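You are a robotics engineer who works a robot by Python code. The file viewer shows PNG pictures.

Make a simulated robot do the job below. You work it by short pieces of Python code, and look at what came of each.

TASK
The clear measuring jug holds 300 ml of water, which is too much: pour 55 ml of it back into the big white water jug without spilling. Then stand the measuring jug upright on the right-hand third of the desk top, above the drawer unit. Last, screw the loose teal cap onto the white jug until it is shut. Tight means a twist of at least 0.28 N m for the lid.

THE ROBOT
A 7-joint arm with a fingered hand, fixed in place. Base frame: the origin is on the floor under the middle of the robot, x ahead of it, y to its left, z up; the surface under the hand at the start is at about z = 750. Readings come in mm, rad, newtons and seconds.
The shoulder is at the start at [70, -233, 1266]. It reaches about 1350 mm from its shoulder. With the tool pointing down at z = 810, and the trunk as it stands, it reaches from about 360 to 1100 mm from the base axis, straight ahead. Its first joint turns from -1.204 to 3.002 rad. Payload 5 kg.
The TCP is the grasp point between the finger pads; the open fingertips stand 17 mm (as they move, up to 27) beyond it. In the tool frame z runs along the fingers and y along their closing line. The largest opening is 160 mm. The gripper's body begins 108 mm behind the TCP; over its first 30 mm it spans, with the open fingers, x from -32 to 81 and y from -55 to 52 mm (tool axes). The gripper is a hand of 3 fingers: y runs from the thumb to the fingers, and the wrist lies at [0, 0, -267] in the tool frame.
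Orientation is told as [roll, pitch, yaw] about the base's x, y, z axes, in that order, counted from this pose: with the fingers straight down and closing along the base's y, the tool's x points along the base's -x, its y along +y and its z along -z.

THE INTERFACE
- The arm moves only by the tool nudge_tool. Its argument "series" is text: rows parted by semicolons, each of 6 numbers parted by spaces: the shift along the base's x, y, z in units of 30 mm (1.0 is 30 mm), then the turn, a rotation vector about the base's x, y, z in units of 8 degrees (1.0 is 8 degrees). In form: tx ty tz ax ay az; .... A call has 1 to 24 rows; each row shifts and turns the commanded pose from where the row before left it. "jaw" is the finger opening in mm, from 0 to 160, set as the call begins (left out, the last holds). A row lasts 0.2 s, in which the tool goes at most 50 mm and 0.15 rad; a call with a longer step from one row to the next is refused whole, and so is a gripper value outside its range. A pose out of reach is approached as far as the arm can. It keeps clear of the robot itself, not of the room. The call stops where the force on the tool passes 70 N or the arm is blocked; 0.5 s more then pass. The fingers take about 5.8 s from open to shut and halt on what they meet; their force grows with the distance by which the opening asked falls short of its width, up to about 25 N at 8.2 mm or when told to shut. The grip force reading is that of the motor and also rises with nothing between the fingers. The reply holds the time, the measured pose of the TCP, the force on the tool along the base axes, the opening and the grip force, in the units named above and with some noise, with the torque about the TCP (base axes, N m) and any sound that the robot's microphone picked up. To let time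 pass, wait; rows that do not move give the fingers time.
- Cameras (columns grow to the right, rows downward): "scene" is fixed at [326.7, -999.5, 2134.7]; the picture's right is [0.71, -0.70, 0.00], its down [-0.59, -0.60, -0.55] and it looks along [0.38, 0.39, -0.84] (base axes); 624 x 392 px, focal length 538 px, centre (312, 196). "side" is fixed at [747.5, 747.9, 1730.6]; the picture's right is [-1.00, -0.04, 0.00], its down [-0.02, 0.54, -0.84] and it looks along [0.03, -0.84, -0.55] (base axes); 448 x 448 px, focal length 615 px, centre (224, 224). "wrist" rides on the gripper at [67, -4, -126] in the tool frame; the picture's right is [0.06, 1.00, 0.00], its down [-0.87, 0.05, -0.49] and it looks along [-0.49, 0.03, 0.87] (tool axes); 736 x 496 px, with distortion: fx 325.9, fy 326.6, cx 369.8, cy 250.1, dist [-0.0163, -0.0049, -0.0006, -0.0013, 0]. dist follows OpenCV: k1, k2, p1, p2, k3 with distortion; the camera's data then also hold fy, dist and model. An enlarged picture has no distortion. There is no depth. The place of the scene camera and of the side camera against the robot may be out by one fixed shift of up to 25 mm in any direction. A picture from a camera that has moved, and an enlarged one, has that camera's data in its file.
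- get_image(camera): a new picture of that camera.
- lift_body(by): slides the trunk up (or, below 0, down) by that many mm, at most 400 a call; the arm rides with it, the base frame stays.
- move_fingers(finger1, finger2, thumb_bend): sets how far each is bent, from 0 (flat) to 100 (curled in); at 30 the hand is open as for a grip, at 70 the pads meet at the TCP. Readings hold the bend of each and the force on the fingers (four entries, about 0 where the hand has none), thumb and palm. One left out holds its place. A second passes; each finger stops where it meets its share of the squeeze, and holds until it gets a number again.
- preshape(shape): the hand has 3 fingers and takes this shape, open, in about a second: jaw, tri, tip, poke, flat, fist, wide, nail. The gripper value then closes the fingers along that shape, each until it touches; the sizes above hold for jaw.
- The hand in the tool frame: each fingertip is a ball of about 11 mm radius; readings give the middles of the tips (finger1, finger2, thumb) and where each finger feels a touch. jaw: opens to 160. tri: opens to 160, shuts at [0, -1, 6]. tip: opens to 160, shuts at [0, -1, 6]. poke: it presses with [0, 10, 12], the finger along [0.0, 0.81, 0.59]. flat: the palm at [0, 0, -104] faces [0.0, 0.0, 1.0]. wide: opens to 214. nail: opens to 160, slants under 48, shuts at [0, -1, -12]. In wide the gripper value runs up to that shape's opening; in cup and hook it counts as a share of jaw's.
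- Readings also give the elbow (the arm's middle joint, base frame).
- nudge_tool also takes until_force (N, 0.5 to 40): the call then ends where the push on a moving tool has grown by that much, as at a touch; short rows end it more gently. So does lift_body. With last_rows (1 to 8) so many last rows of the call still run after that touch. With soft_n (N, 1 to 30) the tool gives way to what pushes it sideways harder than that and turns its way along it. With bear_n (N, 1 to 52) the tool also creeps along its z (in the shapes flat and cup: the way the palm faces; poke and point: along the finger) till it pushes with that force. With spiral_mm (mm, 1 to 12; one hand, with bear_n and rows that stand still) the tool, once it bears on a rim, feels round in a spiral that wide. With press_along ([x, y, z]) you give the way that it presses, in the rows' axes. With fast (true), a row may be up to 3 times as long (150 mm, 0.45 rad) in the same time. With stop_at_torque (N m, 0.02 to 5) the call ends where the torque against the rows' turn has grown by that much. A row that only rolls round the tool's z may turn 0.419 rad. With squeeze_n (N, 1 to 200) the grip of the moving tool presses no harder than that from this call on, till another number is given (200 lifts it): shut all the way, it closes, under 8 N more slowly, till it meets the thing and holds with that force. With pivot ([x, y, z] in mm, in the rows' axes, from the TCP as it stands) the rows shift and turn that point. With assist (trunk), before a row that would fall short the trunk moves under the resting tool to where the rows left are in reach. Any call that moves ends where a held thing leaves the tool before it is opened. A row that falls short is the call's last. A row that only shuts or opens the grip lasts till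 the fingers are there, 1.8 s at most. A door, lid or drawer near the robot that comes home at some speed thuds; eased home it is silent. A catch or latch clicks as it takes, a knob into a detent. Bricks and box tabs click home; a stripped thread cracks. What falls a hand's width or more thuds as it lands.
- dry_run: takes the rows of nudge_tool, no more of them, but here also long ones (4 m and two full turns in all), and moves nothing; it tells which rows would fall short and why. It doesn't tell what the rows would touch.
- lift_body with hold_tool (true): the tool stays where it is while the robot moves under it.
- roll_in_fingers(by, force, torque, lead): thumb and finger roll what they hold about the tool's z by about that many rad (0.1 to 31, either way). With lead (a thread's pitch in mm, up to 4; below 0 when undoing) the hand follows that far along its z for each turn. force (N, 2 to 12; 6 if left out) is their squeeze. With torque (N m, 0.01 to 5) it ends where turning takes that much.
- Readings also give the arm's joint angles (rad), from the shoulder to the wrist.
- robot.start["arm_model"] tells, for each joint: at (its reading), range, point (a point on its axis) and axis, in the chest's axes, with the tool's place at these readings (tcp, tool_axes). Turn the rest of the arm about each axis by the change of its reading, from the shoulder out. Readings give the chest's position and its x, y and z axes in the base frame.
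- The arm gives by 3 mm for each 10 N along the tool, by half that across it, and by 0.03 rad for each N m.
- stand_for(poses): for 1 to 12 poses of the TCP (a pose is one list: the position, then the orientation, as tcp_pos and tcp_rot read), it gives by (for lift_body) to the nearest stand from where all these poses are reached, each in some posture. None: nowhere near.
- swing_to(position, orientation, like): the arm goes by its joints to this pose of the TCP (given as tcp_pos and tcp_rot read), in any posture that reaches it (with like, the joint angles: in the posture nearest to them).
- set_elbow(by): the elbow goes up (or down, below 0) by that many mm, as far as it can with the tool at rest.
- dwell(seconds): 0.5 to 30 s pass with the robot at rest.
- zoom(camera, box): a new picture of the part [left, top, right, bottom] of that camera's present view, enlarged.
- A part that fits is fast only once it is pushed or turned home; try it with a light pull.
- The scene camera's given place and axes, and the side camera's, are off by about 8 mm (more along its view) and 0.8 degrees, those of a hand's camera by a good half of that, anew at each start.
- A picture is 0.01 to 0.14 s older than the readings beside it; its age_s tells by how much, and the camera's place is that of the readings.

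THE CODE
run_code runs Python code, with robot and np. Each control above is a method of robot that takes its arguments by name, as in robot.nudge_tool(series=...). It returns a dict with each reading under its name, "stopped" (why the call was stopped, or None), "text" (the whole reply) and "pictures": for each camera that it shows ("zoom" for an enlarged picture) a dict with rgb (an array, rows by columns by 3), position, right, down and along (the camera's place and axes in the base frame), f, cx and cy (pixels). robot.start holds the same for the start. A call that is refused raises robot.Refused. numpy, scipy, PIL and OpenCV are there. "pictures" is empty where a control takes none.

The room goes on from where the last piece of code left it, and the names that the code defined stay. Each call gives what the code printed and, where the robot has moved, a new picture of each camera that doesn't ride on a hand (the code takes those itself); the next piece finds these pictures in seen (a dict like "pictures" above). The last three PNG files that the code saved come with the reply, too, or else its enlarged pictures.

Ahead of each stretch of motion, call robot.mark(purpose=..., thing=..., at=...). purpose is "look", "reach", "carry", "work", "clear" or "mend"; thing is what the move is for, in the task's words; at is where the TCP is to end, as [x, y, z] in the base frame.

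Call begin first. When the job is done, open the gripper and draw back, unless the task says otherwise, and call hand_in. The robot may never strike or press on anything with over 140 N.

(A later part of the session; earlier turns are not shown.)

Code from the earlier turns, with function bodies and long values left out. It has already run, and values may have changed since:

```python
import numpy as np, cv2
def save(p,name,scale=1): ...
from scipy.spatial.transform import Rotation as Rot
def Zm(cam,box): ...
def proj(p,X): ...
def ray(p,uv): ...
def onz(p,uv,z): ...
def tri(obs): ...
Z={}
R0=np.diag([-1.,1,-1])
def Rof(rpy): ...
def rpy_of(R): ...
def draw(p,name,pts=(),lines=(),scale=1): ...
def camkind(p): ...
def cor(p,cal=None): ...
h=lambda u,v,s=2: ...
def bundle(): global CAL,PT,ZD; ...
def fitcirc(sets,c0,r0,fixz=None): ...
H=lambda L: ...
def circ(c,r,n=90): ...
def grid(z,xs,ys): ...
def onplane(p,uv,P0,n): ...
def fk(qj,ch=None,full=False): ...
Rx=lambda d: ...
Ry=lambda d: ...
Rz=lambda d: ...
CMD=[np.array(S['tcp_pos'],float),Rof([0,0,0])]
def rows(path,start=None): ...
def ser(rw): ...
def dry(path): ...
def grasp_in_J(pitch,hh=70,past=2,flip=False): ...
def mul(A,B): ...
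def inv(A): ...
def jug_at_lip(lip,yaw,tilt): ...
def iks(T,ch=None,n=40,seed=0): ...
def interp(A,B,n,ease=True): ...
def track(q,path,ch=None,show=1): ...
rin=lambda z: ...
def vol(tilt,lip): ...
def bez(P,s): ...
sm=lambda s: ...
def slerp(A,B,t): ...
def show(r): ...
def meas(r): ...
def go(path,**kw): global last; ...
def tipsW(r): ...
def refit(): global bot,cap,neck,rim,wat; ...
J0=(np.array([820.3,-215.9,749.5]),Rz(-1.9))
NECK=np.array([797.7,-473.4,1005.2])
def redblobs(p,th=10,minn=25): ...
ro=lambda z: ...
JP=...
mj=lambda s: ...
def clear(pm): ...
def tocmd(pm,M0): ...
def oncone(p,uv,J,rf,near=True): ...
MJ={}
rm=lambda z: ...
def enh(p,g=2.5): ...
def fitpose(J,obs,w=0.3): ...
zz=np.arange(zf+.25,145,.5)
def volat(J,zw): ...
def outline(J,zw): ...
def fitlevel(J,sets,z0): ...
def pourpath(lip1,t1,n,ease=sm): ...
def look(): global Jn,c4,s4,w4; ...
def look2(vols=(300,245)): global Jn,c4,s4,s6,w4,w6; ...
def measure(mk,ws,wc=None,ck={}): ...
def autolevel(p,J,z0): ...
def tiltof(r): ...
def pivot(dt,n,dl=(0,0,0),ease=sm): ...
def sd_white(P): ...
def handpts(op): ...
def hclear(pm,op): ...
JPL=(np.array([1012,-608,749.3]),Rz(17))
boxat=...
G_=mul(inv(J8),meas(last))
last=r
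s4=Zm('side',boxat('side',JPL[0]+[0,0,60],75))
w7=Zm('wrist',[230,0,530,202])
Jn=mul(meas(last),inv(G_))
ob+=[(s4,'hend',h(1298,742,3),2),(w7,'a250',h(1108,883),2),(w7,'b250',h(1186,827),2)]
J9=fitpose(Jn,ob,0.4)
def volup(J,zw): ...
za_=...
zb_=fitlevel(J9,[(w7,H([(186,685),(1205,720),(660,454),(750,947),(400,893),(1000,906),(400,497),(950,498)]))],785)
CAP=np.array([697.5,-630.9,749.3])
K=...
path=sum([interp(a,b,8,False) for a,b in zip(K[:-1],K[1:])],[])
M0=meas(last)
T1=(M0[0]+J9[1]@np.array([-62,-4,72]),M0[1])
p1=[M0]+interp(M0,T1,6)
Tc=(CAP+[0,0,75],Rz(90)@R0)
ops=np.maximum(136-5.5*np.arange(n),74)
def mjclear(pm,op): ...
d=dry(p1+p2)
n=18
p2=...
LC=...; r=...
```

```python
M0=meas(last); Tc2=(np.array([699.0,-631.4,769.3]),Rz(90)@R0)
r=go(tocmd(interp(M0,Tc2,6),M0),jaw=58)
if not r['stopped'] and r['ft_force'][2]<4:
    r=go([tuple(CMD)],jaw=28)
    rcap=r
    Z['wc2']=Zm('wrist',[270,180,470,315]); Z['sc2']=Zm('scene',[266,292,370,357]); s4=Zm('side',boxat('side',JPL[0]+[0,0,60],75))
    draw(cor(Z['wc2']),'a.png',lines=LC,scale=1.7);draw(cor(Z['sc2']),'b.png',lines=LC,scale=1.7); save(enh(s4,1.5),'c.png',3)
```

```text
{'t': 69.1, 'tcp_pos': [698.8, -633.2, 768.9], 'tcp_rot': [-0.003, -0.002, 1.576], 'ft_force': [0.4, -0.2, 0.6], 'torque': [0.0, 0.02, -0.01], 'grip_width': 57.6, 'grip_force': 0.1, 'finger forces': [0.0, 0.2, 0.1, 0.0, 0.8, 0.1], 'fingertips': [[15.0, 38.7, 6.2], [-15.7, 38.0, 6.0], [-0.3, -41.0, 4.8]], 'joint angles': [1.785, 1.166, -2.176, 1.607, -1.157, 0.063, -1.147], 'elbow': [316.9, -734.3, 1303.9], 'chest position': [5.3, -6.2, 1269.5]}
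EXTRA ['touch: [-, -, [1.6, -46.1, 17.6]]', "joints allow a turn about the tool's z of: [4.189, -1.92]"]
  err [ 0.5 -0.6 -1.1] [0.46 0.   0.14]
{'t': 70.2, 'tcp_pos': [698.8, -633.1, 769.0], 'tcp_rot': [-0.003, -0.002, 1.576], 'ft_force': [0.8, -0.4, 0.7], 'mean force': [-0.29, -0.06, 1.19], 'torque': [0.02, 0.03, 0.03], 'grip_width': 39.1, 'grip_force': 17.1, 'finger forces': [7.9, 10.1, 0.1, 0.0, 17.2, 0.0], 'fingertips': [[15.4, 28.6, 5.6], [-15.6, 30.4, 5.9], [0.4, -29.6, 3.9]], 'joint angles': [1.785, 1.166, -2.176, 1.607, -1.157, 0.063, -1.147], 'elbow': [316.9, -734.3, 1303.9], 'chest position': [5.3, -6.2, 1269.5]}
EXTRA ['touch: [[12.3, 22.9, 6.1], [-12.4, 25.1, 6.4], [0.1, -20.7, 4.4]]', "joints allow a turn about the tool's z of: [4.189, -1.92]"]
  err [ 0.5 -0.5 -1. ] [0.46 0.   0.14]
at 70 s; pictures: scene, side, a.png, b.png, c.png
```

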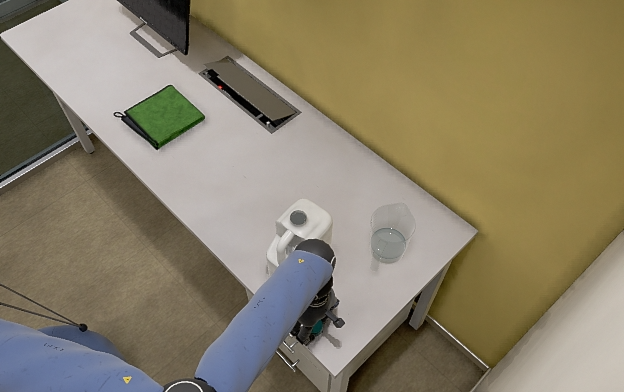

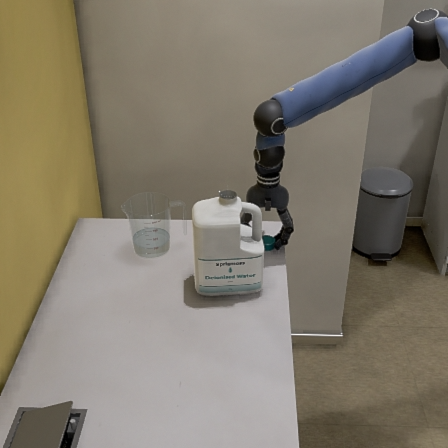

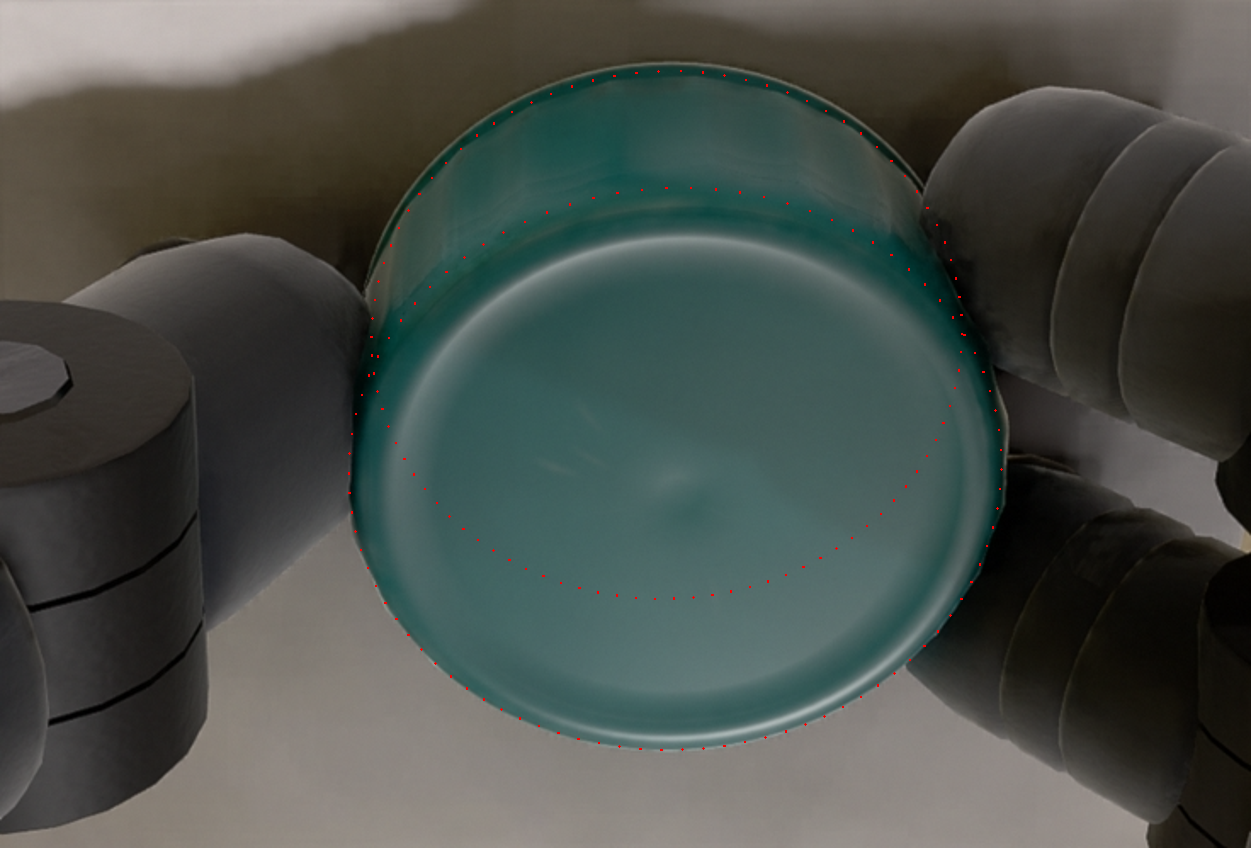

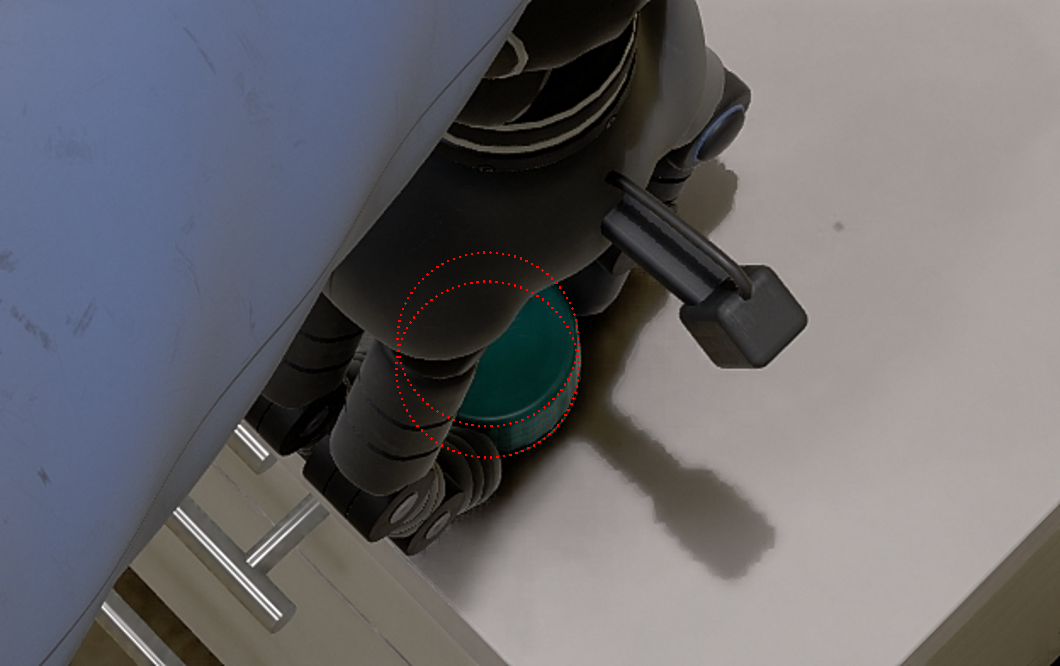

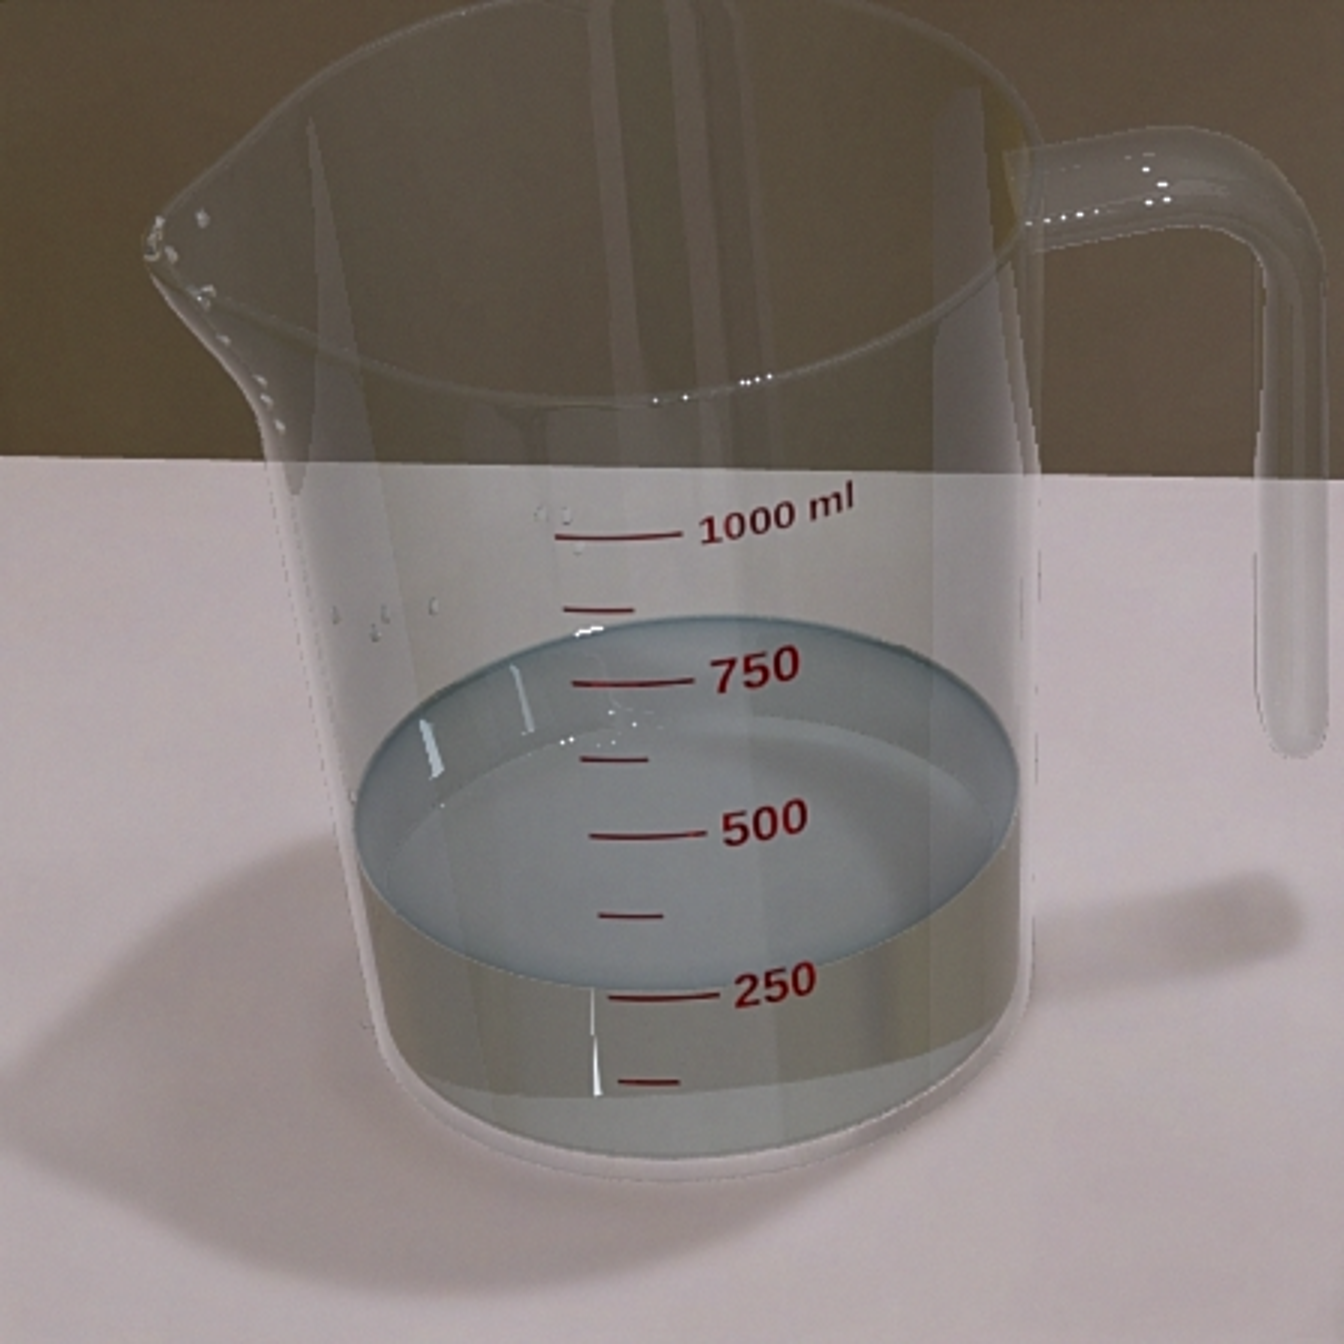

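```python
M0=meas(last)
CT=np.array([-2.0,2.3,19.7])   # middle of the cap's lower edge, tool frame
CR=M0[1].T@np.array([0,0,1.])  # cap axis, tool frame
Rn=Rz(112)@M0[1]
Tn=(NECK+[0,0,33]-Rn@CT,Rn); n=20
pm=[(bez([M0[0],M0[0]+[-5,-12,170],[690,-625,1110],Tn[0]+[-10,-15,45],Tn[0]],sm(i/n)),Rz(112*sm((i/n-0.1)/0.9))@M0[1]) for i in range(1,n+1)]
print(hclear(pm,42),np.round([sd_white(circ(p+R@CT,24,24)).min() for p,R in pm]))
pD=tocmd(pm,M0); print(np.linalg.norm(rows(pD)[:,:3],axis=1).max()*30,np.radians(np.linalg.norm(rows(pD)[:,3:],axis=1).max()*8))
if np.radians(np.linalg.norm(rows(pD)[:,3:],axis=1).max()*8)>0.148:
    n=23
    pm=[(bez([M0[0],M0[0]+[-5,-12,170],[690,-625,1110],Tn[0]+[-10,-15,45],Tn[0]],sm(i/n)),Rz(112*sm((i/n-0.1)/0.9))@M0[1]) for i in range(1,n+1)]
    pD=tocmd(pm,M0)
d=dry(pD)
if 'every row' in d['text'] and hclear(pm,42).min()>25:
    robot.mark(purpose='carry',thing='teal cap onto the white jug',at=(Tn[0]-[0,0,20]).round().tolist())
    r=go(pD,jaw=0)
    def lookcap(dz=0):
        global sA,cA,wA
        p,R=meas(last); cb=p+R@CT; print('cap bottom - neck',(cb-NECK).round(1),'axis',(R@CR).round(3))
        sA=Zm('side',[190,150,265,225]); cA=Zm('scene',[246,180,350,245]); wA=Zm('wrist',[270,150,470,285])
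        Lc=[circ(cb,23.5,48),circ(cb+[0,0,21.3],23,48),circ(NECK,21,48)]
        draw(cor(sA),'a.png',lines=Lc,scale=2.5);draw(cor(cA),'b.png',lines=Lc,scale=2);draw(cor(wA),'c.png',lines=Lc,scale=1.7)
    lookcap()
```

```text
[60. 62. 66. 64. 60. 52. 44. 54. 53. 57. 53. 45. 46. 47. 45. 42. 39. 35. 31. 30.] [68. 69. 70. 71. 70. 68. 76. 84. 71. 66. 67. 55. 44. 39. 37. 32. 26. 21. 17. 16.]
38.00488898057899 0.16222703719497367
every row is in reach
fingertips at the last pose, as now bent (base frame): [[824.0, -491.0, 1052.0], [797.0, -504.0, 1052.0], [789.0, -443.0, 1054.0]]
{'t': 75.2, 'tcp_pos': [799.3, -470.0, 1058.2], 'tcp_rot': [-0.004, 0.007, -2.753], 'ft_force': [0.3, 0.8, -0.6], 'torque': [0.04, 0.0, 0.04], 'grip_width': 38.3, 'grip_force': 17.8, 'finger forces': [7.6, 8.9, 0.0, 0.1, 16.3, 0.0], 'fingertips': [[15.4, 28.6, 5.6], [-15.6, 30.4, 5.9], [-0.2, -30.0, 5.0]], 'joint angles': [2.246, 0.829, -2.34, 1.621, -1.307, 0.419, -2.855], 'elbow': [398.4, -630.0, 1499.7], 'chest position': [5.3, -7.1, 1269.7]}
EXTRA ['touch: [[11.6, 22.3, 5.8], [-13.0, 24.0, 6.2], [0.2, -20.9, 3.4]]', "joints allow a turn about the tool's z of: [5.76, -0.175]"]
  err [ 1.1  0.1 -0.7] [ 0.08 -0.03  0.11]
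cap bottom - neck [ 0.7  0.6 33.3] axis [-0.008 -0.004  1.   ]
at 75 s; pictures: scene, side, a.png, b.png, c.png
```

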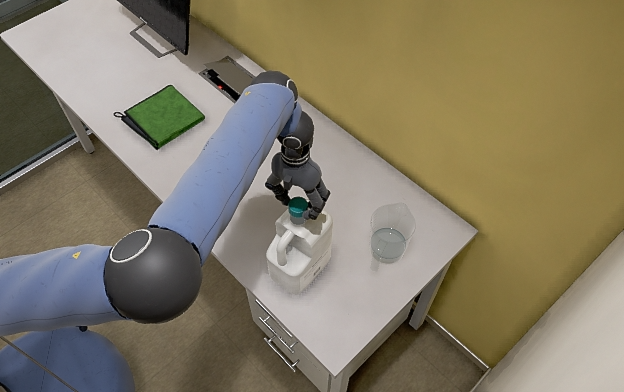

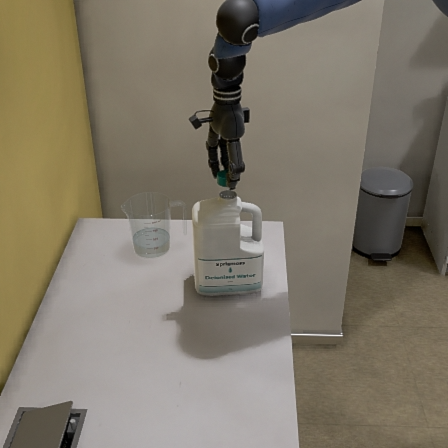

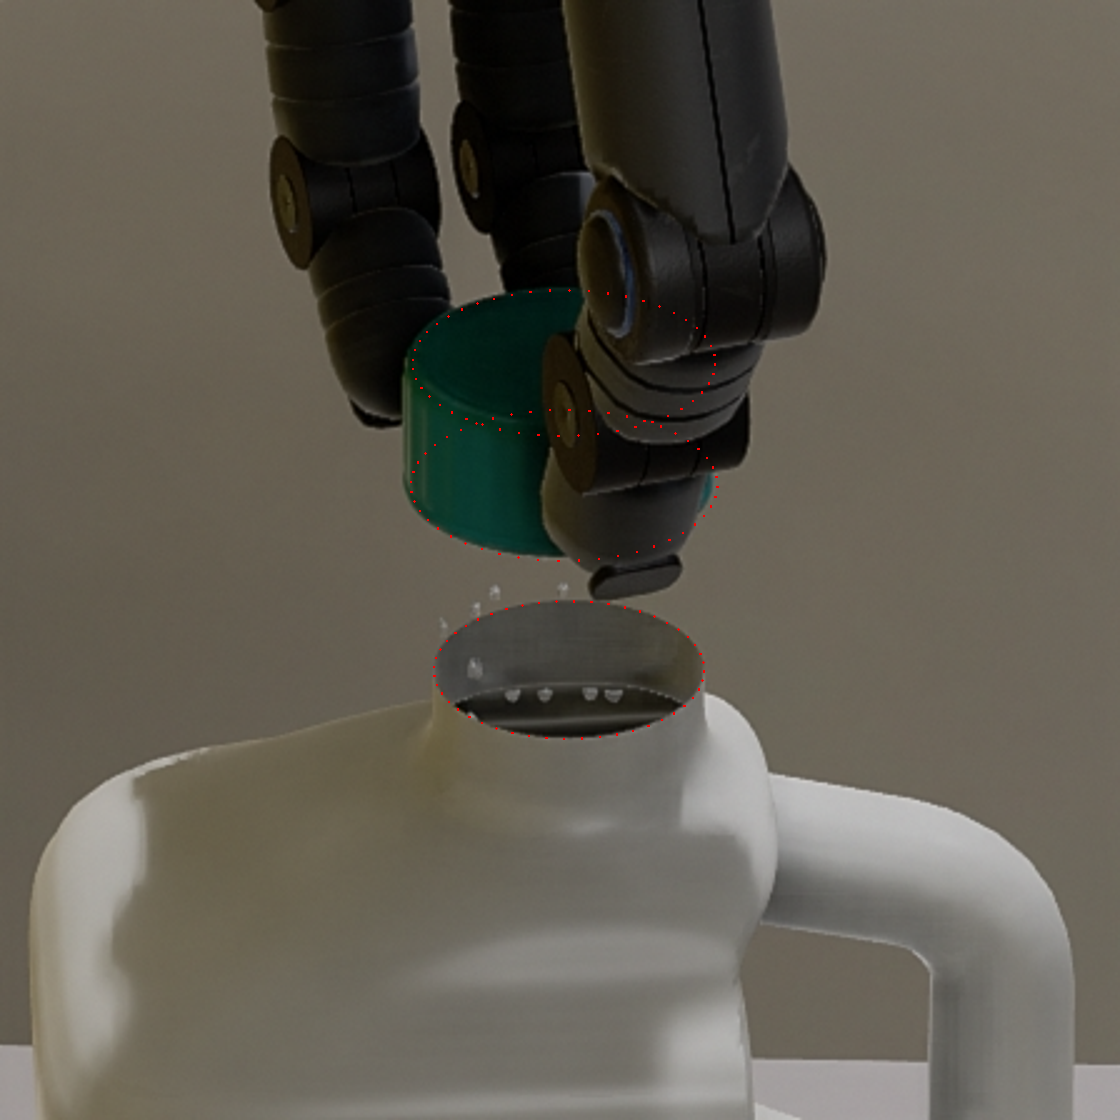

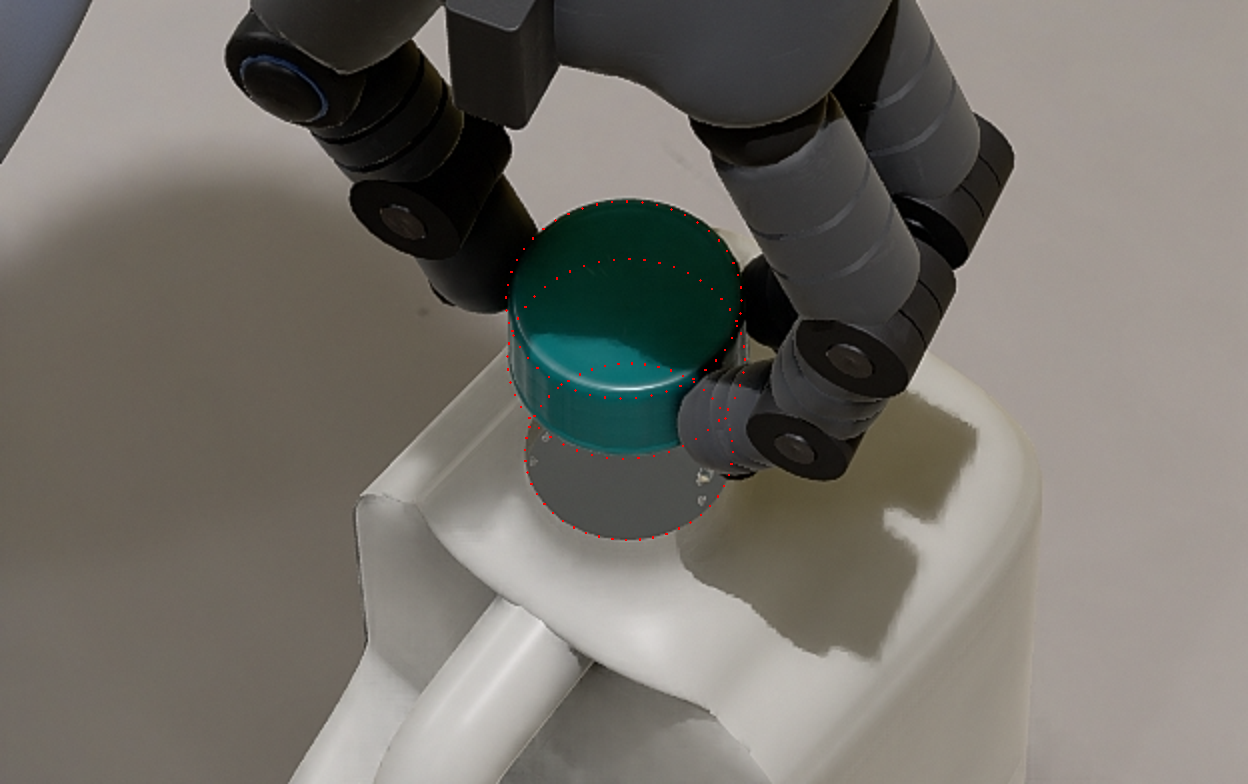

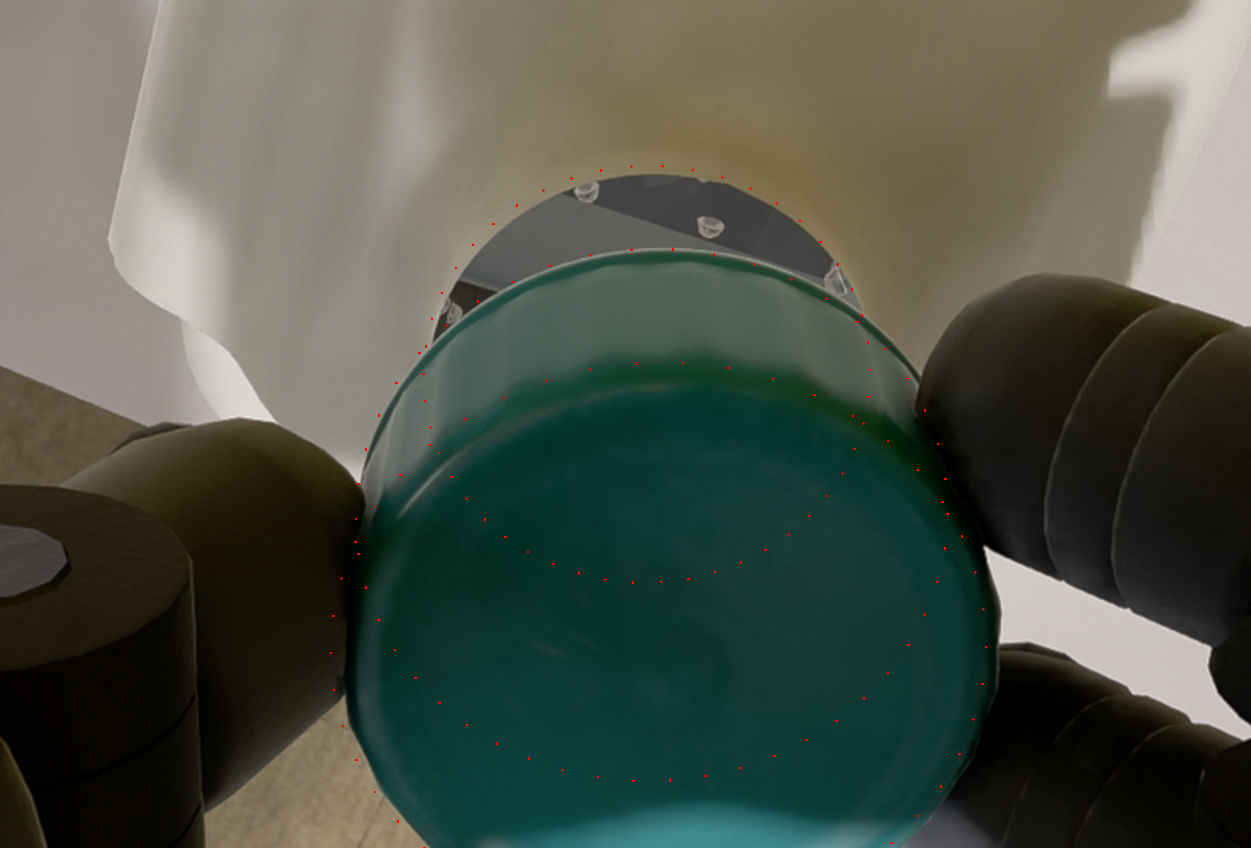

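```python
M0=meas(last); CT=np.array([-1.7,2.7,19.7])
cb=M0[0]+M0[1]@CT
AXP=cb[:2]-np.array([1.6,0.8])   # neck axis in the arm's own readings
ax=M0[1]@CR; Rl=Rot.from_rotvec(np.cross(ax,[0,0,1.])).as_matrix()@M0[1]
Ta=(np.r_[AXP,NECK[2]+24]-Rl@CT,Rl); Tb=(np.r_[AXP,NECK[2]-4]-Rl@CT,Rl)
r=go(tocmd(interp(M0,Ta,3,False)+interp(Ta,Tb,14,False),M0),until_force=3)
CMD[0],CMD[1]=meas(r)
lookcap()
```

```text
{'t': 79.2, 'stopped': "stopped in row 17: the force on the tool changed by as much as was asked; the commanded pose now lies on the row's line, as far along as the tool got", 'tcp_pos': [798.4, -470.9, 1022.1], 'tcp_rot': [-0.003, -0.004, -2.753], 'ft_force': [-1.2, 2.3, 0.8], 'torque': [-0.02, 0.03, 0.01], 'grip_width': 38.2, 'grip_force': 21.5, 'finger forces': [9.4, 10.6, 0.0, 0.0, 20.6, 0.0], 'fingertips': [[14.8, 27.8, 6.4], [-14.3, 29.6, 5.9], [0.1, -30.1, 4.6]], 'joint angles': [2.206, 0.833, -2.353, 1.63, -1.269, 0.389, -2.84], 'elbow': [406.8, -629.1, 1487.3], 'chest position': [5.9, -6.6, 1271.4]}
EXTRA ['touch: [[11.9, 21.3, 7.1], [-12.2, 23.3, 5.7], [0.5, -20.8, 3.9]]', "joints allow a turn about the tool's z of: [5.76, -0.175]", "stopped in row 17: the force on the tool changed by as much as was asked; the commanded pose now lies on the row's line, as far along as the tool got"]
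  err [ 1.6 -0.1  0.5] [0.03 0.08 0.11]
cap bottom - neck [ 0.1 -0.6 -2.8] axis [0.002 0.001 1.   ]
at 79 s; pictures: scene, side, a.png, b.png, c.png
```

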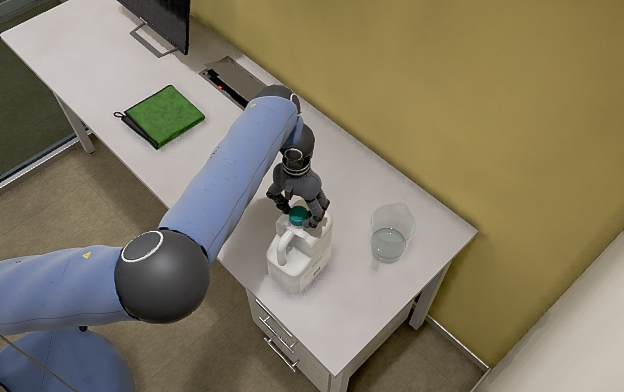

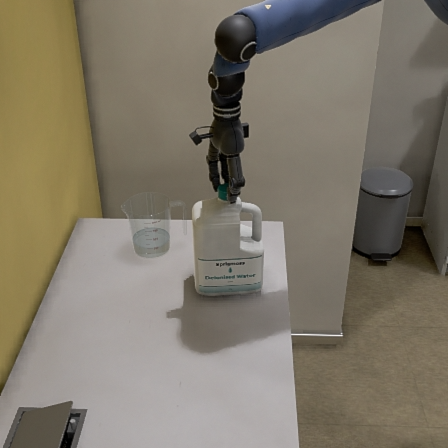

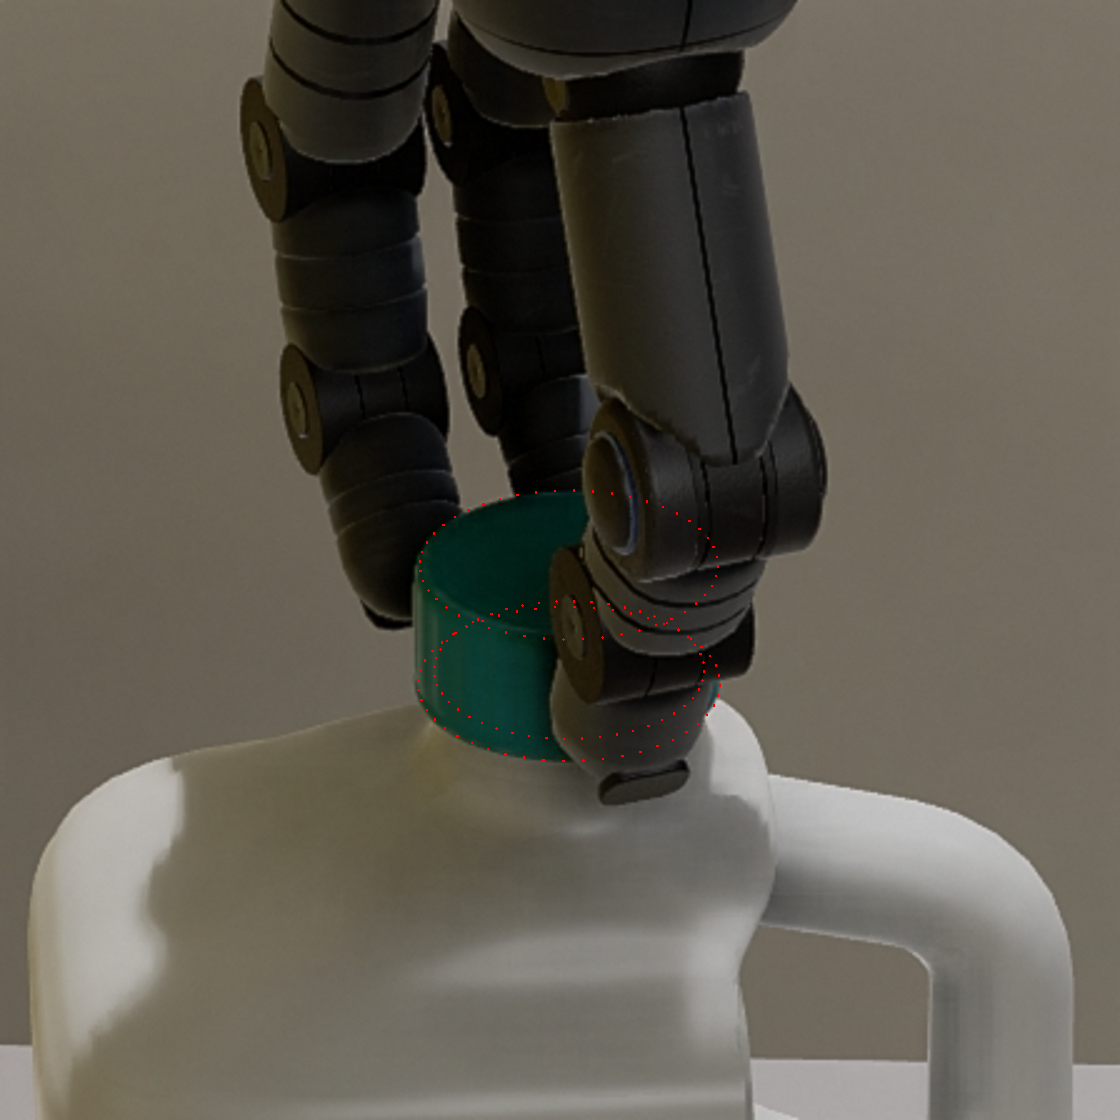

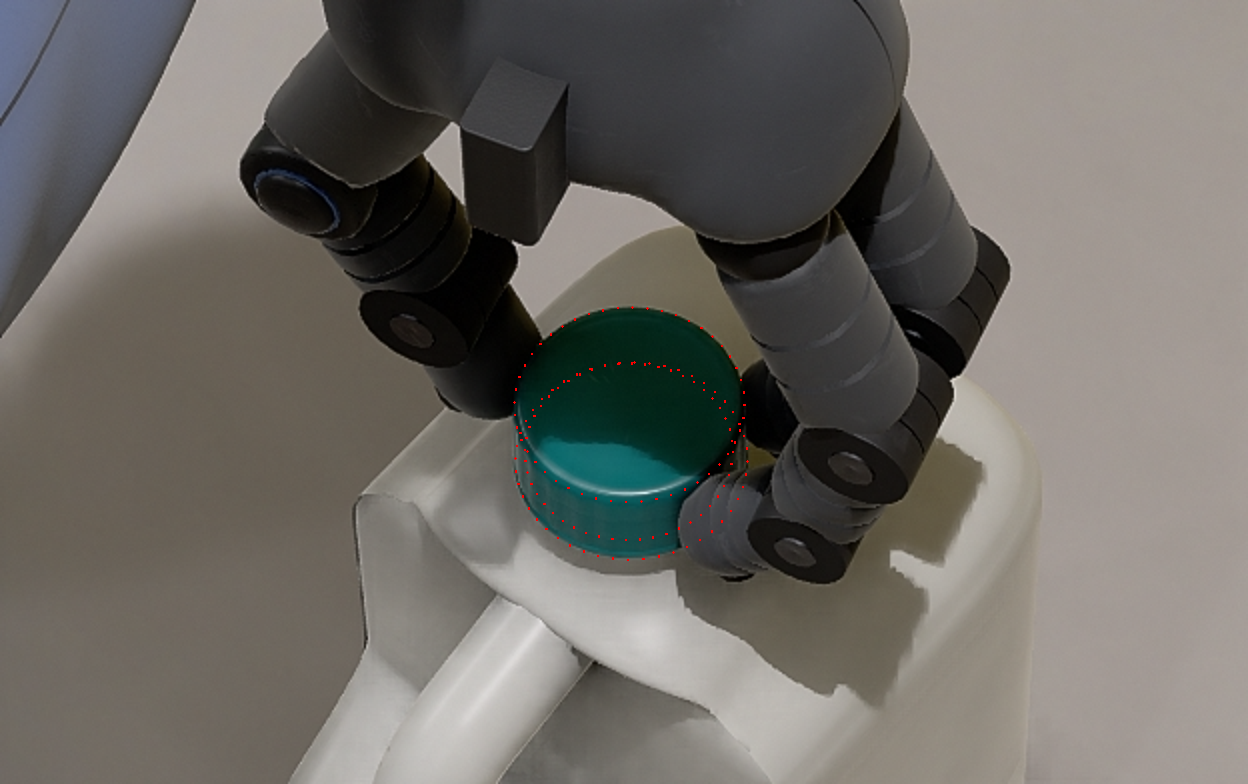

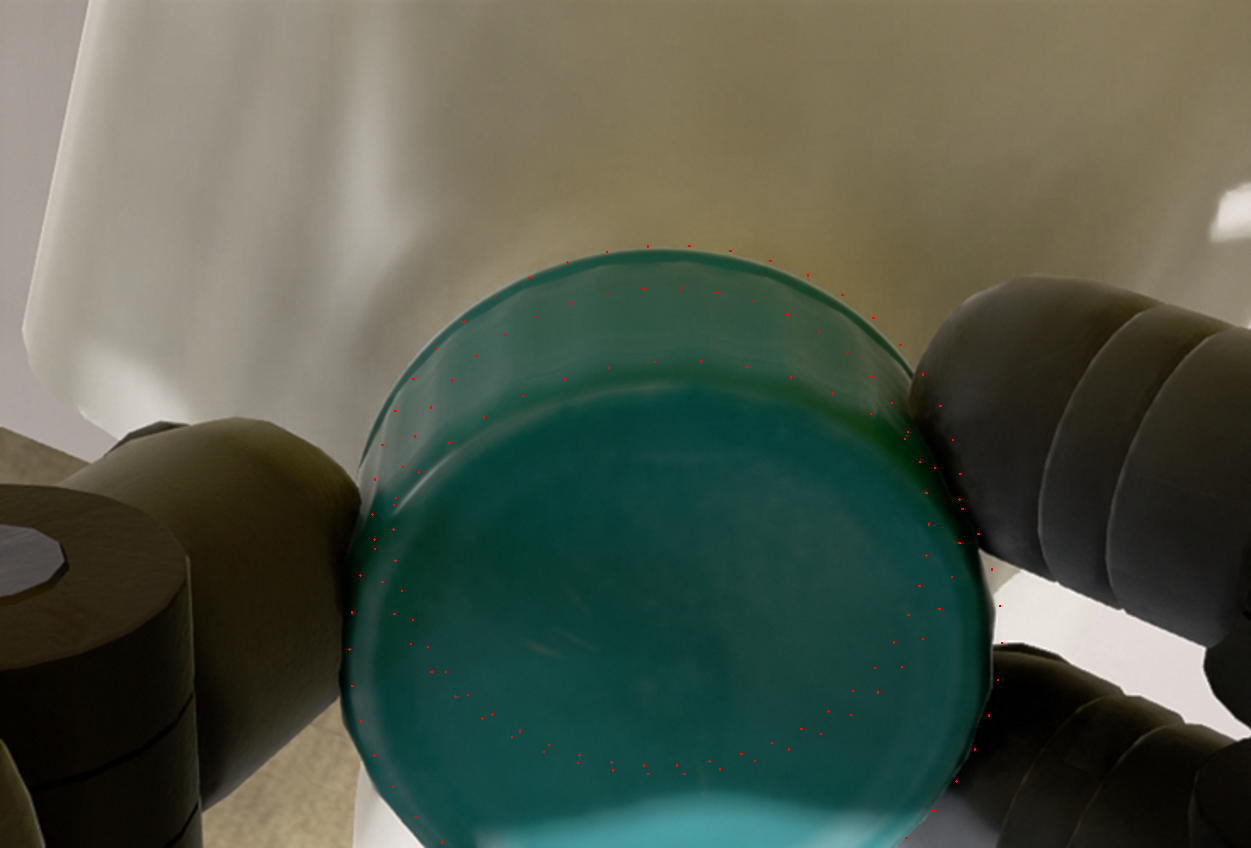

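```python
def screw(deg,n,dl=(0,0,0),ramp=False,**kw):
    M0=meas(last); CMD[0],CMD[1]=M0; c0=M0[0]+M0[1]@CT
    w=np.ones(n)
    if ramp: w[:4]=[0.2,0.35,0.55,0.8]
    a=np.cumsum(w)/w.sum()*deg; pm=[]
    for i in range(n):
        R=Rz(-a[i])@M0[1]; pm.append((c0+np.array(dl)*min(1,(i+1)/3)-R@CT,R))
    r=go(pm,**kw); p,R=meas(r); CMD[0],CMD[1]=p,R
    print('turned',(np.degrees(rpy_of(M0[1])[2]-rpy_of(R)[2])%360).round(1),'cap',(p+R@CT-NECK).round(1))
    return r
robot.mark(purpose='work',thing='screw the teal cap onto the white jug',at=[797,-473,1018])
r=screw(185,24,(-0.5,0.7,0),ramp=True,bear_n=5,stop_at_torque=0.25)
lookcap()
```

```text
{'t': 84.6, 'tcp_pos': [797.4, -476.3, 1018.1], 'tcp_rot': [0.003, -0.007, 0.3], 'ft_force': [-0.5, 4.4, 3.8], 'torque': [0.08, 0.04, 0.05], 'grip_width': 38.5, 'grip_force': 24.3, 'finger forces': [13.5, 14.2, 0.1, 0.0, 22.1, 0.0], 'fingertips': [[14.9, 28.8, 5.9], [-14.3, 31.3, 6.4], [0.0, -29.3, 3.4]], 'joint angles': [1.993, 0.932, -1.988, 1.599, -1.484, 0.239, 0.326], 'elbow': [406.0, -666.1, 1406.3], 'chest position': [5.4, -6.1, 1271.4]}
EXTRA ['touch: [[12.3, 22.0, 5.4], [-12.3, 24.0, 6.0], [0.8, -20.1, 3.7]]', "joints allow a turn about the tool's z of: [2.618, -3.316]"]
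  err [ 1.1  0.1 -4. ] [ 0.38 -0.06 -0.07]
turned 185.1 cap [ 0.6  0.3 -6.8]
cap bottom - neck [ 0.6  0.3 -6.8] axis [-0.003 -0.007  1.   ]
at 85 s; pictures: scene, side, a.png, b.png, c.png
```

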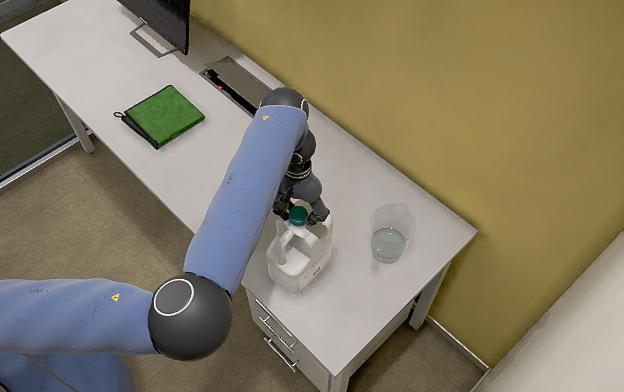

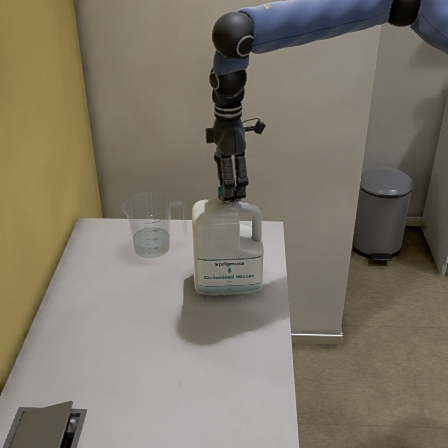

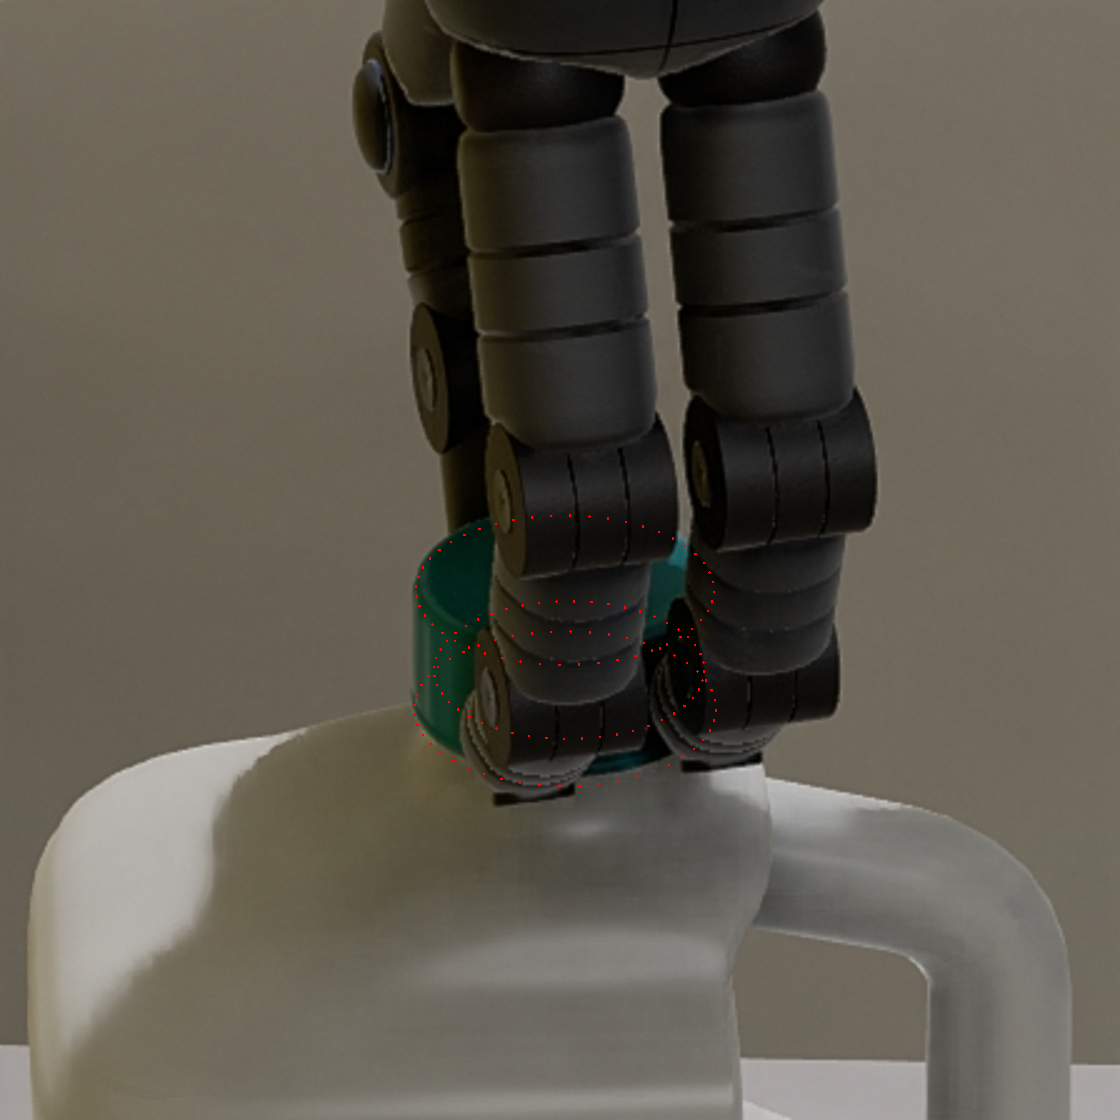

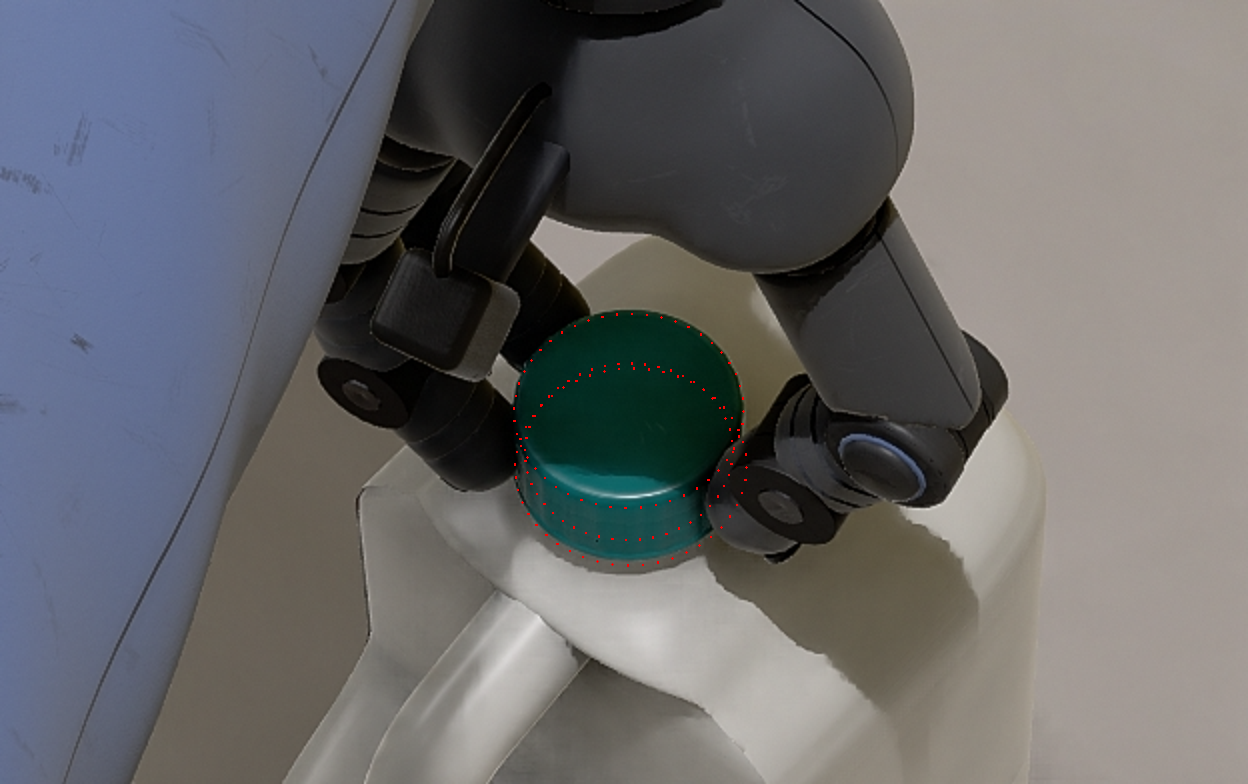

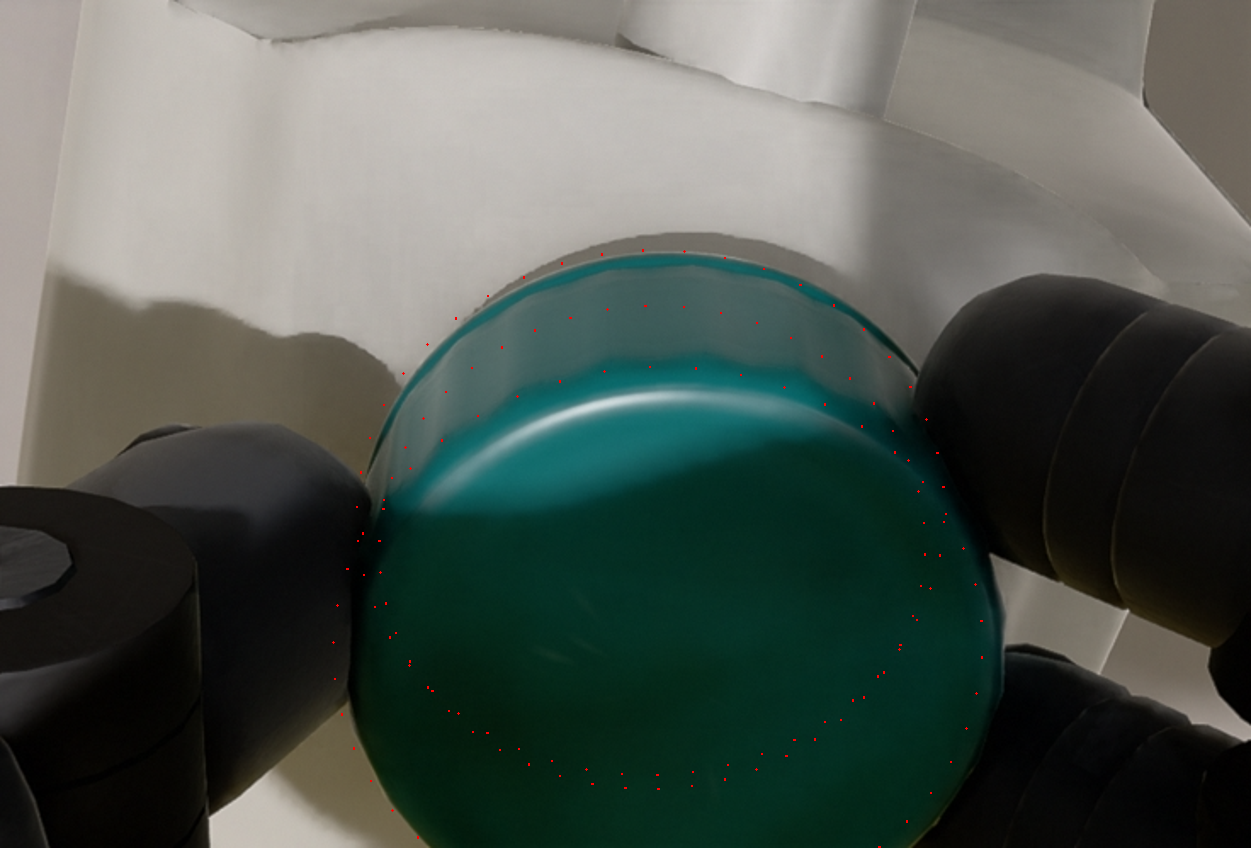

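```python
CT=np.array([-1.8,2.5,19.7])
r=screw(142,24,(-0.2,1.2,0),bear_n=8,stop_at_torque=0.16)
lookcap()
```

```text
{'t': 88.4, 'stopped': 'stopped in row 17: the torque grew by the amount asked; the commanded pose is now the measured one', 'tcp_pos': [793.9, -472.6, 1017.1], 'tcp_rot': [0.003, 0.0, -1.239], 'ft_force': [-0.5, 0.9, 1.6], 'torque': [0.02, -0.07, -0.28], 'grip_width': 38.6, 'grip_force': 25.1, 'finger forces': [12.2, 14.3, 0.0, 0.0, 25.3, 0.1], 'fingertips': [[14.9, 28.8, 5.9], [-14.4, 29.9, 5.8], [0.0, -29.3, 3.4]], 'joint angles': [1.995, 0.93, -1.99, 1.607, -1.485, 0.237, 1.873], 'elbow': [405.1, -666.1, 1407.4], 'chest position': [5.4, -6.6, 1271.3]}
EXTRA ['touch: [[12.4, 22.4, 5.7], [-11.4, 23.0, 5.7], [-0.4, -21.4, 4.3]]', "joints allow a turn about the tool's z of: [1.047, -4.887]", 'stopped in row 17: the torque grew by the amount asked; the commanded pose is now the measured one']
  err [-3.4 -3.6 -1. ] [ 0.41 -0.06 53.82]
turned 88.2 cap [-0.8 -0.1 -7.8]
cap bottom - neck [-0.8 -0.1 -7.8] axis [-0.005 -0.004  1.   ]
at 88 s; pictures: scene, side, a.png, b.png, c.png
```

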